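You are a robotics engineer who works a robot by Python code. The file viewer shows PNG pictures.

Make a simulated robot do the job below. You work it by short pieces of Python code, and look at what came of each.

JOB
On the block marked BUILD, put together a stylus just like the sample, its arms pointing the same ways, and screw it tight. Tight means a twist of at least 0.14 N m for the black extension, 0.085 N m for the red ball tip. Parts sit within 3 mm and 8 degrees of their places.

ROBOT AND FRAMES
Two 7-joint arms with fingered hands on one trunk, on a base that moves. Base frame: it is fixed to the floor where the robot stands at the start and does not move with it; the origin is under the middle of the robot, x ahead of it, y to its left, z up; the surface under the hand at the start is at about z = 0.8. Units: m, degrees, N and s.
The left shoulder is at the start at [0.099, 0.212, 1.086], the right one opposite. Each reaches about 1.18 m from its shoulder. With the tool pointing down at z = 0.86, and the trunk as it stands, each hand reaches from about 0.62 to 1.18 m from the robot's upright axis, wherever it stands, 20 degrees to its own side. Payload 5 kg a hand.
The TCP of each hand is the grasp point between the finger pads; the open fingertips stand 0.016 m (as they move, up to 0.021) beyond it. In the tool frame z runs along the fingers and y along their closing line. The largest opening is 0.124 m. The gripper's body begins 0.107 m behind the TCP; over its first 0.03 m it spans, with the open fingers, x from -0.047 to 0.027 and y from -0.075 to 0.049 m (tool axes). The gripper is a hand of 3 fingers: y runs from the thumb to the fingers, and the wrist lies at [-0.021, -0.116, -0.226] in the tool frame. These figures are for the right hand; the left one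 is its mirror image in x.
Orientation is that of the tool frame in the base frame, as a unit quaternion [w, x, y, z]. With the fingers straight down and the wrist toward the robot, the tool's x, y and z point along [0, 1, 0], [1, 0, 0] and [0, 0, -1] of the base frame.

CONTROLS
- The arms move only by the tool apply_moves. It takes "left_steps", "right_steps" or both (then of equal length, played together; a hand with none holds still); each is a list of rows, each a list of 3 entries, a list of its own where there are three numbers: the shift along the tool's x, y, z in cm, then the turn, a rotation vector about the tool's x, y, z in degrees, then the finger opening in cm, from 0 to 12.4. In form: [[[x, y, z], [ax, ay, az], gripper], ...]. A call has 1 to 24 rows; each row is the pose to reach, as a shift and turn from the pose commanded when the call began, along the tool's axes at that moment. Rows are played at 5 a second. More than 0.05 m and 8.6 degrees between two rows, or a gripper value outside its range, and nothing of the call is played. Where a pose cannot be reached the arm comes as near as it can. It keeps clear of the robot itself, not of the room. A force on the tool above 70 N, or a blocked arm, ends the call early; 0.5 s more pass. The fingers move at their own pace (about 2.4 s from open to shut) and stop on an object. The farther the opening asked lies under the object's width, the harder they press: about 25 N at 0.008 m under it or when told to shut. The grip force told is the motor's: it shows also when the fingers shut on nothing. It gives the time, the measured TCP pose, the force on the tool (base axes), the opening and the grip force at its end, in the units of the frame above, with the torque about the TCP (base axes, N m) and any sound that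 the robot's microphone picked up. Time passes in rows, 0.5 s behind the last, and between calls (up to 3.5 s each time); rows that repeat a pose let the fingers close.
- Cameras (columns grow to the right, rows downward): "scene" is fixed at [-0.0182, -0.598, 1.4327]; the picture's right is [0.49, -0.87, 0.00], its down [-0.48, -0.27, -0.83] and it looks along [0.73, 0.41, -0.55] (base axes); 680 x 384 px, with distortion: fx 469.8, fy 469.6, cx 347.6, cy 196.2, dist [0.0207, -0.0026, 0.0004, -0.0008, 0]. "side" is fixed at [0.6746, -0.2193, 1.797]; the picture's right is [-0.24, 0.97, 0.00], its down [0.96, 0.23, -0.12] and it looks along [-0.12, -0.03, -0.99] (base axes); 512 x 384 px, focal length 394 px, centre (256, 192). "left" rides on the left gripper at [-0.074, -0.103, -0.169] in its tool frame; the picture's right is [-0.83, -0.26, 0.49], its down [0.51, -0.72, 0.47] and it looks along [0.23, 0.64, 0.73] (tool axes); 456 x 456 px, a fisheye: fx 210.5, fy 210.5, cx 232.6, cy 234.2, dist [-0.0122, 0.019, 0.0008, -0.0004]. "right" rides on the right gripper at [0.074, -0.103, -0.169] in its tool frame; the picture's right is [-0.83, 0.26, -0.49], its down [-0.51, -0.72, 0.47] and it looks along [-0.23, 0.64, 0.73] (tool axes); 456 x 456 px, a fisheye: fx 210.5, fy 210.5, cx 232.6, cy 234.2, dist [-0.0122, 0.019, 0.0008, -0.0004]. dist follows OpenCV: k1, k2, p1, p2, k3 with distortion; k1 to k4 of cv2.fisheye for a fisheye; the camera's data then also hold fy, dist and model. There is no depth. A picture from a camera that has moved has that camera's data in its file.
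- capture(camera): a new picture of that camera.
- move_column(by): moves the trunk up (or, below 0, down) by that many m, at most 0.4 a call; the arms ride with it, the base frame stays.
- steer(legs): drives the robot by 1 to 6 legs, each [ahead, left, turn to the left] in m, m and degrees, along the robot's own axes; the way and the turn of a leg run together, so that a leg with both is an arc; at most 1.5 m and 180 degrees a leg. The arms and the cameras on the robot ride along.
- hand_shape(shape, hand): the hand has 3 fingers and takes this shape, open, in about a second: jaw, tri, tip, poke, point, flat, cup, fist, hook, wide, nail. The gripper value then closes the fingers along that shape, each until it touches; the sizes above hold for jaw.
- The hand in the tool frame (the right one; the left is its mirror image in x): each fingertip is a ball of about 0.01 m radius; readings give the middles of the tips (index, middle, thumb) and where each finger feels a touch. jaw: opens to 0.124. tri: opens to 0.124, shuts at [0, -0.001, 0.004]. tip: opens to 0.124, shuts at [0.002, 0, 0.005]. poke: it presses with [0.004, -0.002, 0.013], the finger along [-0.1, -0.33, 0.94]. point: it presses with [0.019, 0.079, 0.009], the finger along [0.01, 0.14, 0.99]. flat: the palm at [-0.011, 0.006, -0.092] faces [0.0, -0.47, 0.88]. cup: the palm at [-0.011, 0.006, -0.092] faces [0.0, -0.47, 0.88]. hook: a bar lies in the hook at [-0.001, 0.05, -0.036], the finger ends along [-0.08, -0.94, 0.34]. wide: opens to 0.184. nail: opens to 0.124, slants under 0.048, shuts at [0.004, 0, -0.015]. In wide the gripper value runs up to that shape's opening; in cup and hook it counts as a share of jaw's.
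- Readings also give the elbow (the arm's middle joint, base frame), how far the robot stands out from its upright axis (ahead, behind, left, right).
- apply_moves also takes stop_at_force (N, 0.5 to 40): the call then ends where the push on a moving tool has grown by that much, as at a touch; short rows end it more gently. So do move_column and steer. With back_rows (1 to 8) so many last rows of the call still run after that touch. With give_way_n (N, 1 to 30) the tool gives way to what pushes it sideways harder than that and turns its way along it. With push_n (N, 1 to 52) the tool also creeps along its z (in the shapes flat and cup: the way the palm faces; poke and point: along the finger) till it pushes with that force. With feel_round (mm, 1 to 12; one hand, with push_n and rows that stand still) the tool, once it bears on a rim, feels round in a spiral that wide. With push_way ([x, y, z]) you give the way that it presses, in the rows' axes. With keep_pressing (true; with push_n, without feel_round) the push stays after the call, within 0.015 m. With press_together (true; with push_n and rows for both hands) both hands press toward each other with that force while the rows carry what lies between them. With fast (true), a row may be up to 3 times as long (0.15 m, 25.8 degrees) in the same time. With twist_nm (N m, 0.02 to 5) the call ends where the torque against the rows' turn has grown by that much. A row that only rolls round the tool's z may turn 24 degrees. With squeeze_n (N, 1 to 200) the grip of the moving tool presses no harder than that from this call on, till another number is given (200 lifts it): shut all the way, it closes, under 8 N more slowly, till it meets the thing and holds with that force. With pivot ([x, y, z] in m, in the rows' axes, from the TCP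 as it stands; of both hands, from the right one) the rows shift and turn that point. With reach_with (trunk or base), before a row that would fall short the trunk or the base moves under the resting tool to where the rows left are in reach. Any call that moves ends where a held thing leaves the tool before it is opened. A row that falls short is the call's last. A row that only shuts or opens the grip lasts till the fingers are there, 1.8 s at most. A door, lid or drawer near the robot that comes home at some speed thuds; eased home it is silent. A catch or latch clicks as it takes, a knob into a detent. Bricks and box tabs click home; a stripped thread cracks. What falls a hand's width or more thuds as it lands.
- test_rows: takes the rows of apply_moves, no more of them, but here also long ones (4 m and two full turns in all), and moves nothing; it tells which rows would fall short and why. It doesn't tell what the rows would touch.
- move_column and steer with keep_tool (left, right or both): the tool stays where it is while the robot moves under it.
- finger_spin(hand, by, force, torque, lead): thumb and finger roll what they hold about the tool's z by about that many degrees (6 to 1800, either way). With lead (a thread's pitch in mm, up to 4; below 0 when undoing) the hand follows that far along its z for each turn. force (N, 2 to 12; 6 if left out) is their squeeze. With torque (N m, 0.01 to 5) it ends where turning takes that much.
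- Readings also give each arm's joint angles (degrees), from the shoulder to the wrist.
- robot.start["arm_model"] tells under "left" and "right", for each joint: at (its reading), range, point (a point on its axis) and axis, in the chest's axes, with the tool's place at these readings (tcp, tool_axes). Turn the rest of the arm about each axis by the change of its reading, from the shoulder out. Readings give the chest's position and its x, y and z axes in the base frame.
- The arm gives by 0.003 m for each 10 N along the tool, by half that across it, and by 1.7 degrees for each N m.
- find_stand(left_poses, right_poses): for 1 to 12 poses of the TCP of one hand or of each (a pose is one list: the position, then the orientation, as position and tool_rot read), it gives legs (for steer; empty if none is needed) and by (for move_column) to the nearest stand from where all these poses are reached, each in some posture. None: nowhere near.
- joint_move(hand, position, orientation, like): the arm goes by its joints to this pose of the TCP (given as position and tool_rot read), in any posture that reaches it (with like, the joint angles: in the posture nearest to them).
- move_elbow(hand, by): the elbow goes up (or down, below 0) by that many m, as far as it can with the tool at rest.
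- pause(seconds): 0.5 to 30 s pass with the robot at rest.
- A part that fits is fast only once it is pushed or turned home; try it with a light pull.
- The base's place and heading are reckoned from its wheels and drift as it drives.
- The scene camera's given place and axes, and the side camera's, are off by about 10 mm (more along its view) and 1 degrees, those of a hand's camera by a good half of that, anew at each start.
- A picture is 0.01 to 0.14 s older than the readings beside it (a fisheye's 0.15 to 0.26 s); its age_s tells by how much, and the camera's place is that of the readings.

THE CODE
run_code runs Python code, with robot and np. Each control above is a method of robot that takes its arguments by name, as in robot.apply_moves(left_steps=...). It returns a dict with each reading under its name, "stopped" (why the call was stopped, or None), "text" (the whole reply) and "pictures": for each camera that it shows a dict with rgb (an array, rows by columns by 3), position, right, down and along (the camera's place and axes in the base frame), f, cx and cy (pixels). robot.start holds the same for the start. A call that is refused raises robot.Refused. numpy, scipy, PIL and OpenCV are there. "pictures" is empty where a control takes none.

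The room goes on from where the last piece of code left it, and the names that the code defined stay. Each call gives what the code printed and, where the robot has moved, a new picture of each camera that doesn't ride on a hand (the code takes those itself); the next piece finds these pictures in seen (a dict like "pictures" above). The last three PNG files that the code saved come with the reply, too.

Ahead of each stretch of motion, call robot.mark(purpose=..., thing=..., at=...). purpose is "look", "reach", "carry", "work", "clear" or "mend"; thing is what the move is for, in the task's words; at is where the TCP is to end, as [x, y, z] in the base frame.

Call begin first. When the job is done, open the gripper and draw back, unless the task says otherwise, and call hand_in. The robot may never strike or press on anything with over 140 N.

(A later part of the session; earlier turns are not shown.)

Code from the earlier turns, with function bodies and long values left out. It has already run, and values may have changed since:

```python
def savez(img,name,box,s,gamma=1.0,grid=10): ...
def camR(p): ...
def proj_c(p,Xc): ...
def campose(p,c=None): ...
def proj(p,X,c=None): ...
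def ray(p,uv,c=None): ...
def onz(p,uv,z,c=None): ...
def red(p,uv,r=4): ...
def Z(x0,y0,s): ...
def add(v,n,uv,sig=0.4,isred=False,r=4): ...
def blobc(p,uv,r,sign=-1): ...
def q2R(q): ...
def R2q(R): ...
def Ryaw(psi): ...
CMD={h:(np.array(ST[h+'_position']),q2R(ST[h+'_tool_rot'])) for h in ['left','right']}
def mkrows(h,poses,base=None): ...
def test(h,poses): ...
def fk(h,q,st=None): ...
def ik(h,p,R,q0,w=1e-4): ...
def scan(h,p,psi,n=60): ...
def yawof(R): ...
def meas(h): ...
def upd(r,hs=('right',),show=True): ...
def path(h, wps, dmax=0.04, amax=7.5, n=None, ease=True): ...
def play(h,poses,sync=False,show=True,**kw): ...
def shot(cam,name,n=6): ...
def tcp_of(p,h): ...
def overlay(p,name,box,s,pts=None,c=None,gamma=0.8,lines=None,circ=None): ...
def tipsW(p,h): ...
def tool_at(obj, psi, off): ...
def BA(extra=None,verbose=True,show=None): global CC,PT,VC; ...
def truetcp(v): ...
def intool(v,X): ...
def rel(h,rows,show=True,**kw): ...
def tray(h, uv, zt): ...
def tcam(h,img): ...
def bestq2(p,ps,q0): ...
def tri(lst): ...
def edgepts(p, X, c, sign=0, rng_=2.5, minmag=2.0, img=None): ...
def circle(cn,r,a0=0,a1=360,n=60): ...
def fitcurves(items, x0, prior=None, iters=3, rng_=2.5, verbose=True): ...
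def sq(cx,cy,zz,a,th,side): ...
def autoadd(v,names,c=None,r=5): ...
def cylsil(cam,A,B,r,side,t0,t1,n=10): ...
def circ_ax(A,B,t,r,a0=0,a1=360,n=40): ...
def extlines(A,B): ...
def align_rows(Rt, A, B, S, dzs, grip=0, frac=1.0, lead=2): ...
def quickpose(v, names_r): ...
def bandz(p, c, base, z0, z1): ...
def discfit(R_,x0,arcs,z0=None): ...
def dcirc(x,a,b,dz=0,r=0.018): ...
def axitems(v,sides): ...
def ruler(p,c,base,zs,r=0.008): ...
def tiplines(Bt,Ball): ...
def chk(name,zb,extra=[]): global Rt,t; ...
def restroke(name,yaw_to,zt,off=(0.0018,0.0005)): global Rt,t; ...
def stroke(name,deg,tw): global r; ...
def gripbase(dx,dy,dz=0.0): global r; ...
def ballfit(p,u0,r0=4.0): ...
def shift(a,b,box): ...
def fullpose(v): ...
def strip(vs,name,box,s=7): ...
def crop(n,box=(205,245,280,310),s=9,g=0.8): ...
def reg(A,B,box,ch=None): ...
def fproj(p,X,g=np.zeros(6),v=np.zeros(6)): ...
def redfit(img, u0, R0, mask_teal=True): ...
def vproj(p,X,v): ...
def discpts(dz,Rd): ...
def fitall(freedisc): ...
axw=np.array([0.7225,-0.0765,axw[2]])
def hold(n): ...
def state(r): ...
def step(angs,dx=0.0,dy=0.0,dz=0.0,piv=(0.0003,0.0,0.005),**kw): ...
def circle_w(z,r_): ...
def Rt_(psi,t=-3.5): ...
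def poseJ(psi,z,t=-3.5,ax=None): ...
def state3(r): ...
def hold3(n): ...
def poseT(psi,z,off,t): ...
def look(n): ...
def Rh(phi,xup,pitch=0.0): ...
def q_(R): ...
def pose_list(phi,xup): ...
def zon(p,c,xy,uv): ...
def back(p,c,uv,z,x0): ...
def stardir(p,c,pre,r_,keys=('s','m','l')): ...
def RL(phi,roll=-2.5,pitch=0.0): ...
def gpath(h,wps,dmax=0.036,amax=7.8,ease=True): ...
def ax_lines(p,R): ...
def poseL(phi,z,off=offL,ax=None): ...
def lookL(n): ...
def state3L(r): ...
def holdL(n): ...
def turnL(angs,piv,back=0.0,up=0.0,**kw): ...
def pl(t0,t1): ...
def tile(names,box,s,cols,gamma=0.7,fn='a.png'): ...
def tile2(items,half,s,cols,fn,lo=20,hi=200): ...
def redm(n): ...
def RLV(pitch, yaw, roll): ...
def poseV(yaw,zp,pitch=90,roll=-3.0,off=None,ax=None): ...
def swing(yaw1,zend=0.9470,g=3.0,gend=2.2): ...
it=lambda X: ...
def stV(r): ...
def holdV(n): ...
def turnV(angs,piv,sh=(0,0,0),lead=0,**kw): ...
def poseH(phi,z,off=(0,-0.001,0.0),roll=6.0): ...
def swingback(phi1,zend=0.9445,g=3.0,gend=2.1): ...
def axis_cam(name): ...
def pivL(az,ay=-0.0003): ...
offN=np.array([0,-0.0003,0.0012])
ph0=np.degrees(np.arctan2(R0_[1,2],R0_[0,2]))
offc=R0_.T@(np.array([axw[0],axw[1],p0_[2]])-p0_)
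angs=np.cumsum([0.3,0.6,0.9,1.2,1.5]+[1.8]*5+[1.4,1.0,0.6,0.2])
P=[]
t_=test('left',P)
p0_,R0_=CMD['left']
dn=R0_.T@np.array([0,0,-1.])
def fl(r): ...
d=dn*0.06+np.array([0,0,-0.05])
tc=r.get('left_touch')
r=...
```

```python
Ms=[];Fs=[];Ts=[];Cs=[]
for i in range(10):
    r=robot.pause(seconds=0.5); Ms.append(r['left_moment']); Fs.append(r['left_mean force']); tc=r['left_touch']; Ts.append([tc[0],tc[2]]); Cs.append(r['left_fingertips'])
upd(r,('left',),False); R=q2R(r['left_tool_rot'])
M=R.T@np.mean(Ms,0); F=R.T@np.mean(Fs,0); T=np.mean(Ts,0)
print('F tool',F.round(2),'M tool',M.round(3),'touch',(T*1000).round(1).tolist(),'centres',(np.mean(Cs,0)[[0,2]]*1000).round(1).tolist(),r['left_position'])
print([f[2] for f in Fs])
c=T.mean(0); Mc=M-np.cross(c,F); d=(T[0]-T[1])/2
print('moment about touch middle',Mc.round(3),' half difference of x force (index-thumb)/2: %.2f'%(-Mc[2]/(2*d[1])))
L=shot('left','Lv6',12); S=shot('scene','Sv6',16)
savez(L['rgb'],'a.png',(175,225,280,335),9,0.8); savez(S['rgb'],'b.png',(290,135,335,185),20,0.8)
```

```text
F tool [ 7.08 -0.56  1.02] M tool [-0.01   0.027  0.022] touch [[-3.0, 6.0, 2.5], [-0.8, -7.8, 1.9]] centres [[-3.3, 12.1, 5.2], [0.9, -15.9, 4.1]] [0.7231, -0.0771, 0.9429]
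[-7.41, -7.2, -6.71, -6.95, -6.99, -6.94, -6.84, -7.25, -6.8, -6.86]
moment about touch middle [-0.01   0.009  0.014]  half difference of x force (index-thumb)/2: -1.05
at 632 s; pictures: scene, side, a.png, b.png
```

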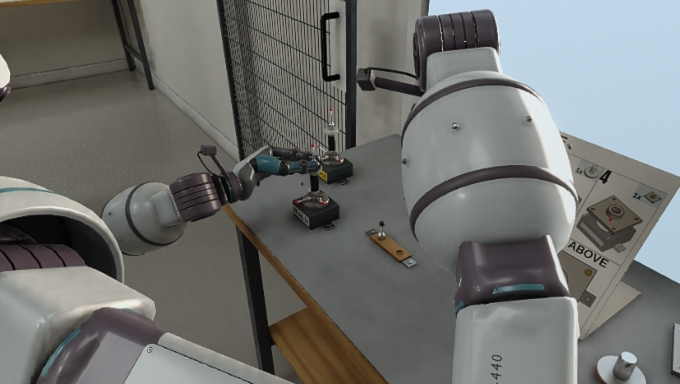

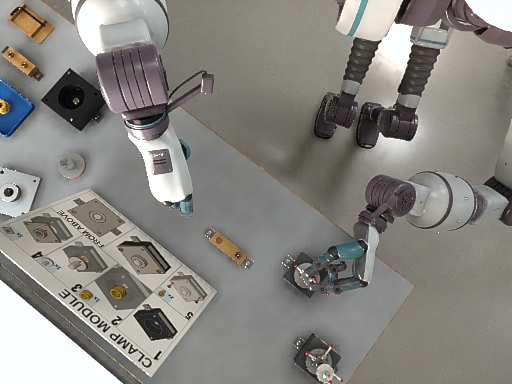

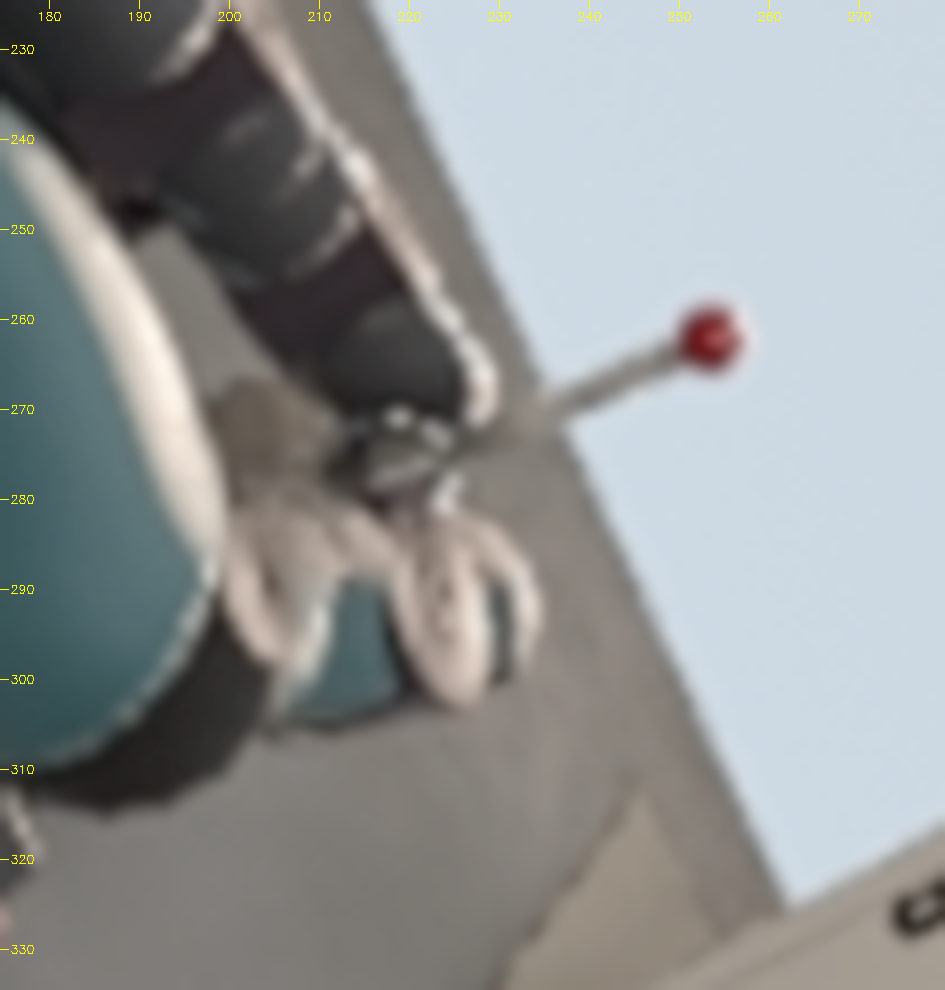

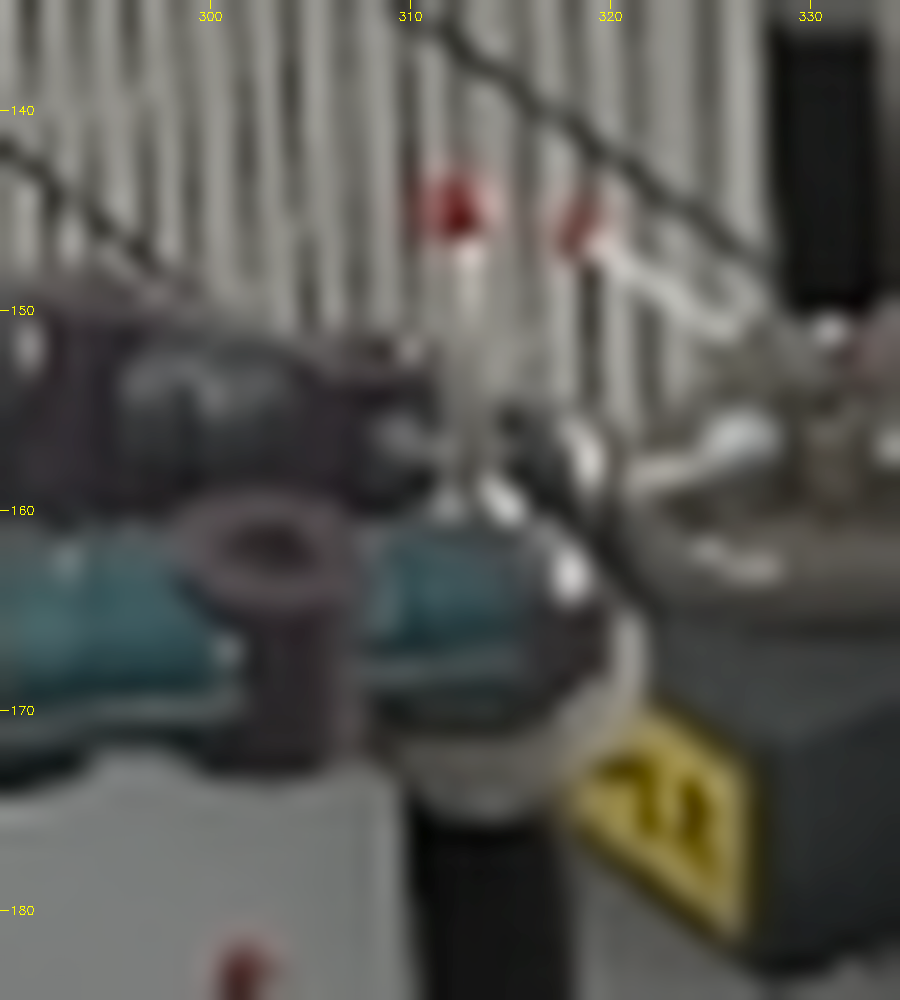

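```python
p0_,R0_=CMD['left']; dn=R0_.T@np.array([0,0,-1.])
d=dn*0.47+np.array([0,0,-0.16])
r=rel('left',[[[float(v) for v in d*e],[0,0,0],0] for e in (0.5,1,1)],show=False,squeeze_n=14); fl(r)
def holdT(n):
    Ms=[];Fs=[];Ts=[];Cs=[]
    for i in range(n):
        r=robot.pause(seconds=0.5); Ms.append(r['left_moment']); Fs.append(r['left_mean force']); tc=r.get('left_touch'); Cs.append(r['left_fingertips'])
        if tc and tc[0] and tc[2]: Ts.append([tc[0],tc[2]])
        if abs(Fs[-1][2])>9 or not(tc and tc[0] and tc[2]): print('grip is going'); break
    upd(r,('left',),False); R=q2R(r['left_tool_rot']); F=R.T@np.mean(Fs,0); T=np.mean(Ts,0) if Ts else np.zeros((2,3))
    tw=(np.mean(Ms,0)-np.cross(R@T.mean(0),np.mean(Fs,0)))[2]
    print(r['clock'],'phi %.1f'%np.degrees(np.arctan2(R[1,2],R[0,2])),'pos',np.round(np.array(r['left_position'])*1000-[722.5,-76.5,0],1),'F tool',F.round(1),'g',r['left_finger_force'],'Mz',[m[2] for m in Ms],'twist %.3f'%tw,'\n   touch',(T*1000).round(1).tolist(),'centres',(np.mean(Cs,0)[[0,2]]*1000).round(1).tolist())
    return r,tw,T,F
pv=pivL(0.0,-0.001)
r=turnL([0.3,0.9,1.8,3.0,4.5,6.3,8.1,9.9,11.7,13.2,14.3,15],pv,twist_nm=0.22)
r,tw,T,F=holdT(6)
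```

```text
633.3 pos [ -0.8   0.3 940.6] F [0.4, -5.2, -0.7] None Mz 0.01 g 14.0 c [-3.2 12.1  4.9] [ -1.9 -15.5   3.8] t [[-2.7, 6.3, 2.7], [-3.0, -8.0, 1.8]]
pivot [-1.3 -2.   2.6]
pos [0.7219, -0.0759, 0.941] phi -72.9 Ftool [-0.6 -0.2  6.2] M [0.03, 0.01, 0.05] 
  centres [[-0.0034, 0.0104, 0.0061], [0.0131, -0.003, -0.0706], [-0.0004, -0.0144, 0.0034]] 
  touch [[-0.0019, 0.0045, 0.0032], None, [-0.0023, -0.0078, 0.002]] grip 13.9 w 0.0055 stopped None
[]
640.1 phi -73.0 pos [  1.    1.7 941.4] F tool [ 0.  -0.2  6.4] g 14.6 Mz [0.11, 0.09, 0.07, 0.11, 0.09, 0.06] twist 0.081 
   touch [[-2.0, 5.1, 4.0], [-1.6, -7.9, 2.1]] centres [[-3.4, 10.4, 6.1], [-0.5, -14.7, 3.4]]
at 640 s; pictures: scene, side
```

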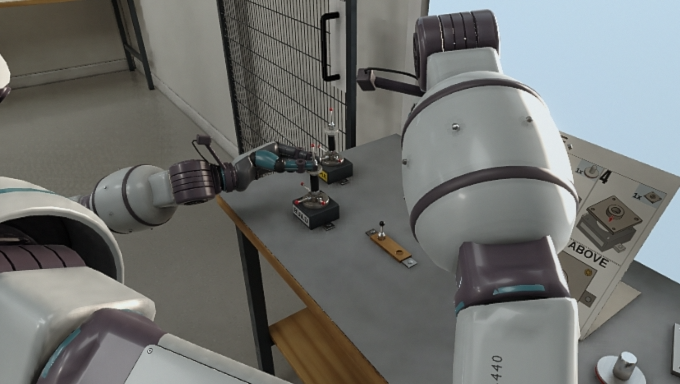

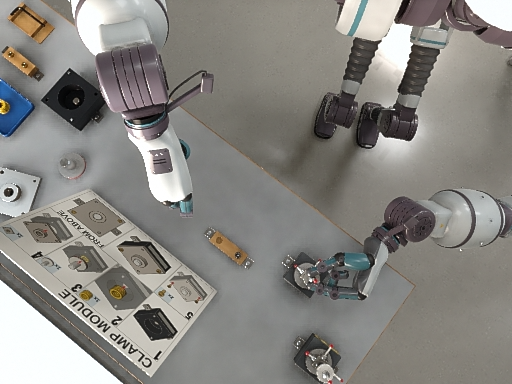

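```python
pv=pivL(0.001,-0.0014)
r=turnL([0.0,0.3,0.9,1.8,3.0,4.5,6.1,7.6,8.8,9.6,10],pv,back=-0.03,up=-0.04,twist_nm=0.16,squeeze_n=16.5)
r,tw,T,F=holdT(6)
```

```text
pivot [-2.3 -0.4  2.6]
pos [0.7225, -0.0784, 0.9404] phi -82.8 Ftool [-0.7 -0.1  8.4] M [0.0, 0.02, 0.02] 
  centres [[-0.0034, 0.0104, 0.0061], [0.0131, -0.003, -0.0706], [-0.0007, -0.0145, 0.0042]] 
  touch [[-0.0031, 0.0061, 0.0016], None, [-0.0008, -0.0075, 0.0015]] grip 17.1 w 0.0051 stopped None
[]
645.4 phi -82.9 pos [  0.   -1.9 940.3] F tool [-1.4  0.8  8.2] g 16.3 Mz [0.04, 0.02, 0.06, 0.0, 0.04, 0.01] twist 0.027 
   touch [[-3.0, 6.1, 1.0], [-0.9, -6.8, 0.8]] centres [[-3.4, 10.4, 6.1], [-1.4, -14.0, 3.4]]
at 645 s; pictures: scene, side
```

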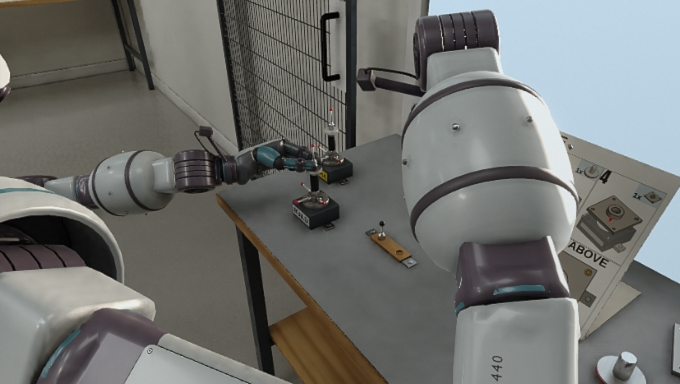

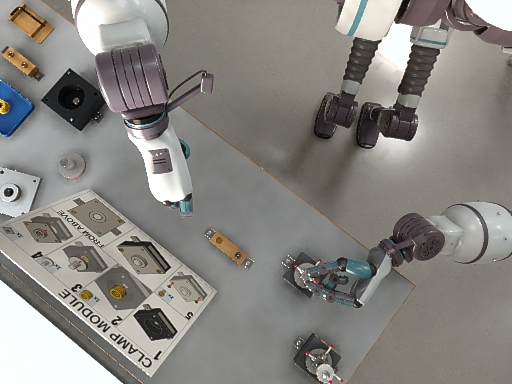

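```python
pv=pivL(-0.0025,-0.0003)
r=turnL([0.0,0.0,0.3,0.9,1.8,3.0,4.4,5.9,7.4,8.9,10.3,11.3,12],pv,back=0.36,up=0.0,twist_nm=0.2)
r,tw,T,F=holdT(6)
```

```text
pivot [-1.5 -0.8  2. ]
pos [0.7238, -0.076, 0.9407] phi -94.9 Ftool [1.1 0.3 9.7] M [0.02, 0.02, 0.11] 
  centres [[-0.0034, 0.0125, 0.0043], [0.0131, -0.003, -0.0706], [-0.0004, -0.014, 0.0037]] 
  touch [[-0.0033, 0.006, 0.0043], None, [-0.0017, -0.0068, 0.0005]] grip 17.0 w 0.005 stopped None
[]
651.4 phi -94.9 pos [  1.3   0.5 940.7] F tool [ 0.8  1.7 11. ] g 16.1 Mz [0.08, 0.12, 0.08, 0.08, 0.13, 0.14] twist 0.097 
   touch [[-3.0, 6.0, 3.8], [-1.4, -7.0, 2.2]] centres [[-3.4, 12.5, 4.3], [-0.4, -14.0, 3.7]]
at 651 s; pictures: scene, side
```

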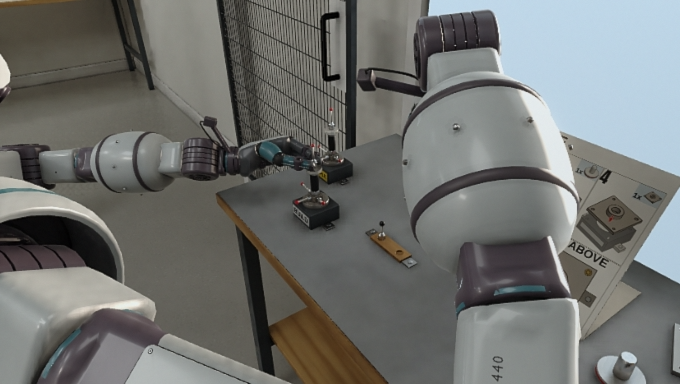

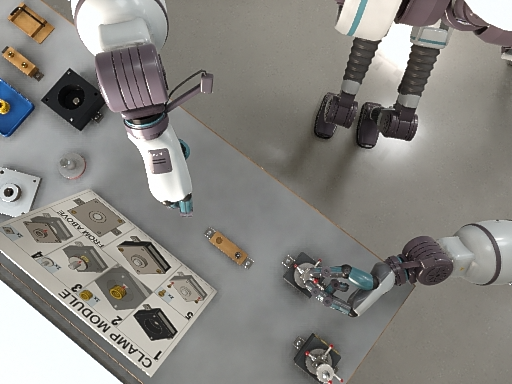

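```python
p0_,R0_=CMD['left']; bz=-R0_[:,2]; up=np.array([0,0,1.])
steps=[(-0.001,0.0,2.2),(-0.001,0.001,3.0),(0.002,0.003,3.6),(0.010,0.005,4.2),(0.024,0.009,4.8),(0.044,0.018,5.5),(0.066,0.034,6.2),(0.086,0.054,7.0),(0.102,0.074,7.6),(0.113,0.090,8.0),(0.118,0.098,8.0),(0.12,0.10,8.0)]
P=[(p0_+bz*b+up*u+np.array([-0.25*max(0,b-0.03),0,0]),R0_,g) for b,u,g in steps]
robot.mark(purpose='clear',thing='red ball tip',at=[float(v) for v in np.round(P[-1][0],4)])
t_=test('left',P)
if 'every row is in reach' in t_['text']:
    r=play('left',P,show=False); print(r['stopped'],r['left_position'],r['left_ft_force'],r['left_moment'],r.get('left_touch'),r['left_elbow'],[k for k in r if 'sound' in k or 'hear' in k])
    S=shot('scene','Send',24); D=shot('side','Dend',24); L=shot('left','Lend',12)
    u=red(S,red(S,(312.3,144.3),3),3); print('build ball',u,zon(S,CC['scene'],axw,u))
    us=red(S,red(S,(330.6,108.8),3),3); print('sample ball',us,zon(S,CC['scene'],PT['sa_top'][:2],us))
    print('star turn against sample',stardir(D,CC['side'],'b2',3)[0])
    savez(S['rgb'],'a.png',(280,95,370,240),8,0.8); savez(D['rgb'],'b.png',(200,215,370,384),6,0.8)
```

```text
every row is in reach
left fingertips at the last pose, as now bent (base frame): [[0.723, 0.043, 1.042], [0.713, 0.12, 1.027], [0.697, 0.046, 1.041]]
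None [0.7102, 0.048, 1.0404] [-0.1, 0.0, -0.3] [-0.02, 0.01, -0.04] None [0.3933, 0.6707, 1.0085] []
build ball [312.4804 144.8596] (np.float64(0.9841999999999962), array([-0.2 , -0.01]))
sample ball [330.475  108.7455] (np.float64(0.9841999999999962), array([0.26, 0.  ]))
star turn against sample -3.034540750850427
at 656 s; pictures: scene, side, a.png, b.png
```

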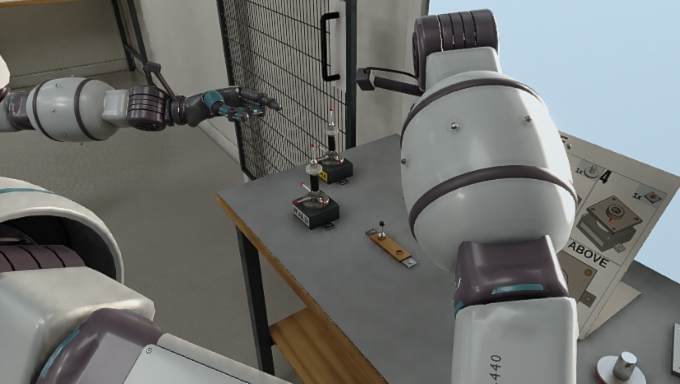

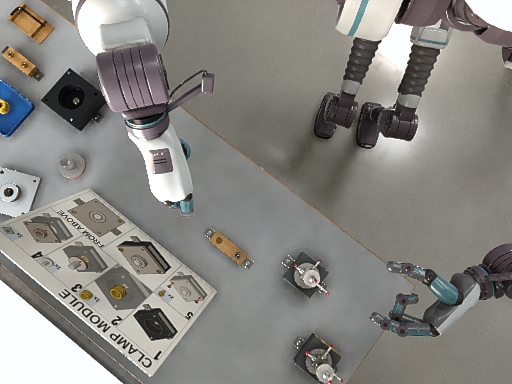

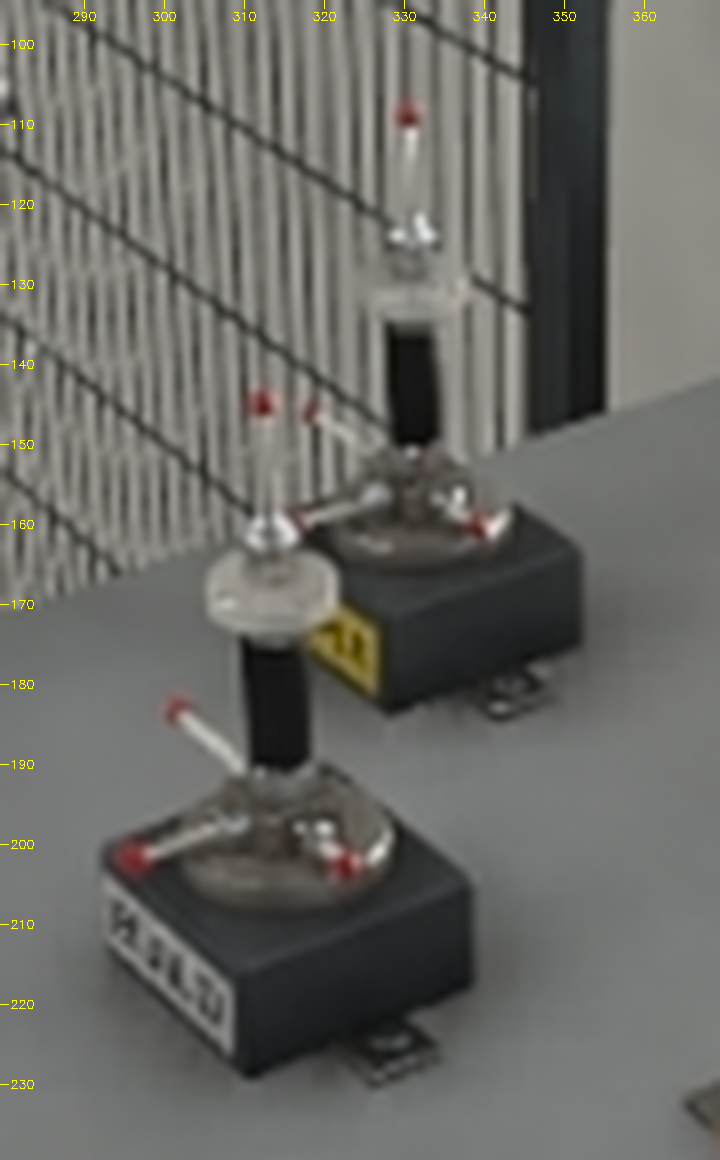

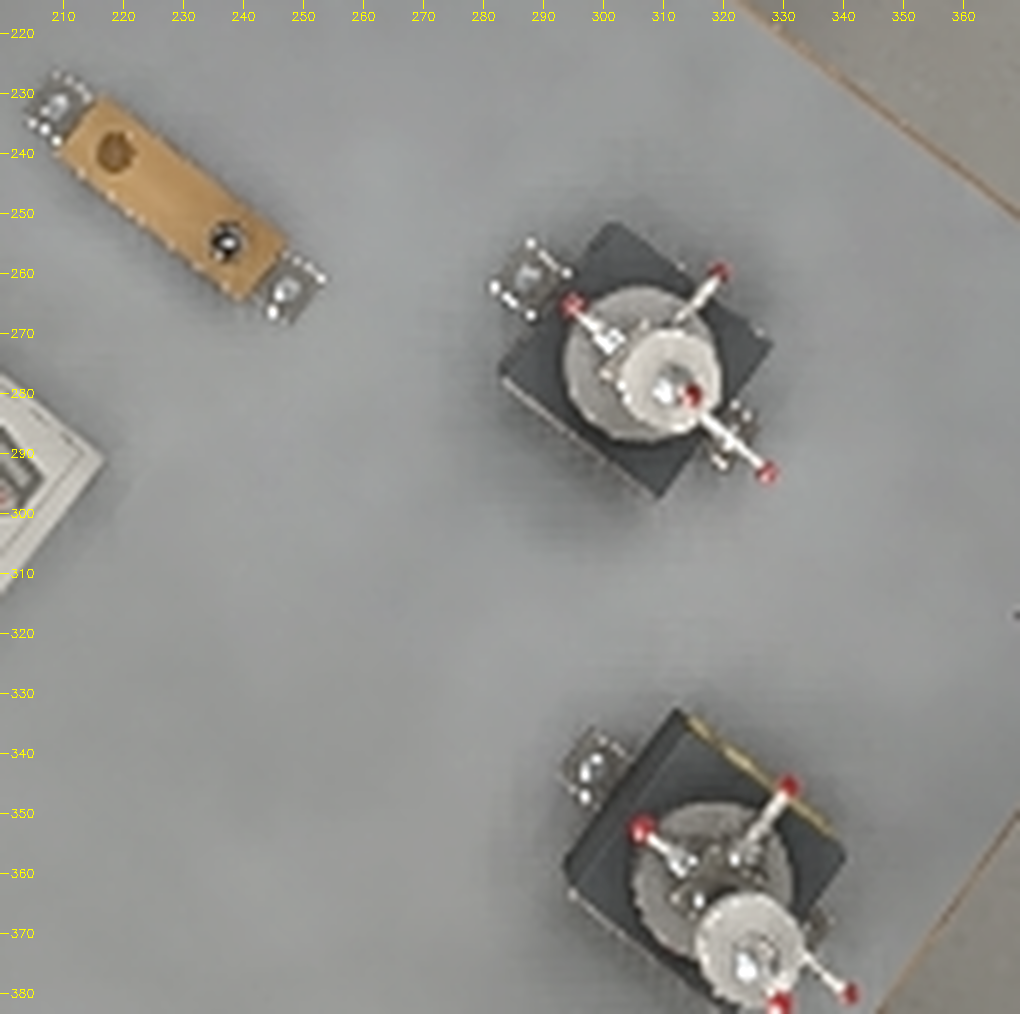

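Request:
hand_in()

```text
Handed in.
```

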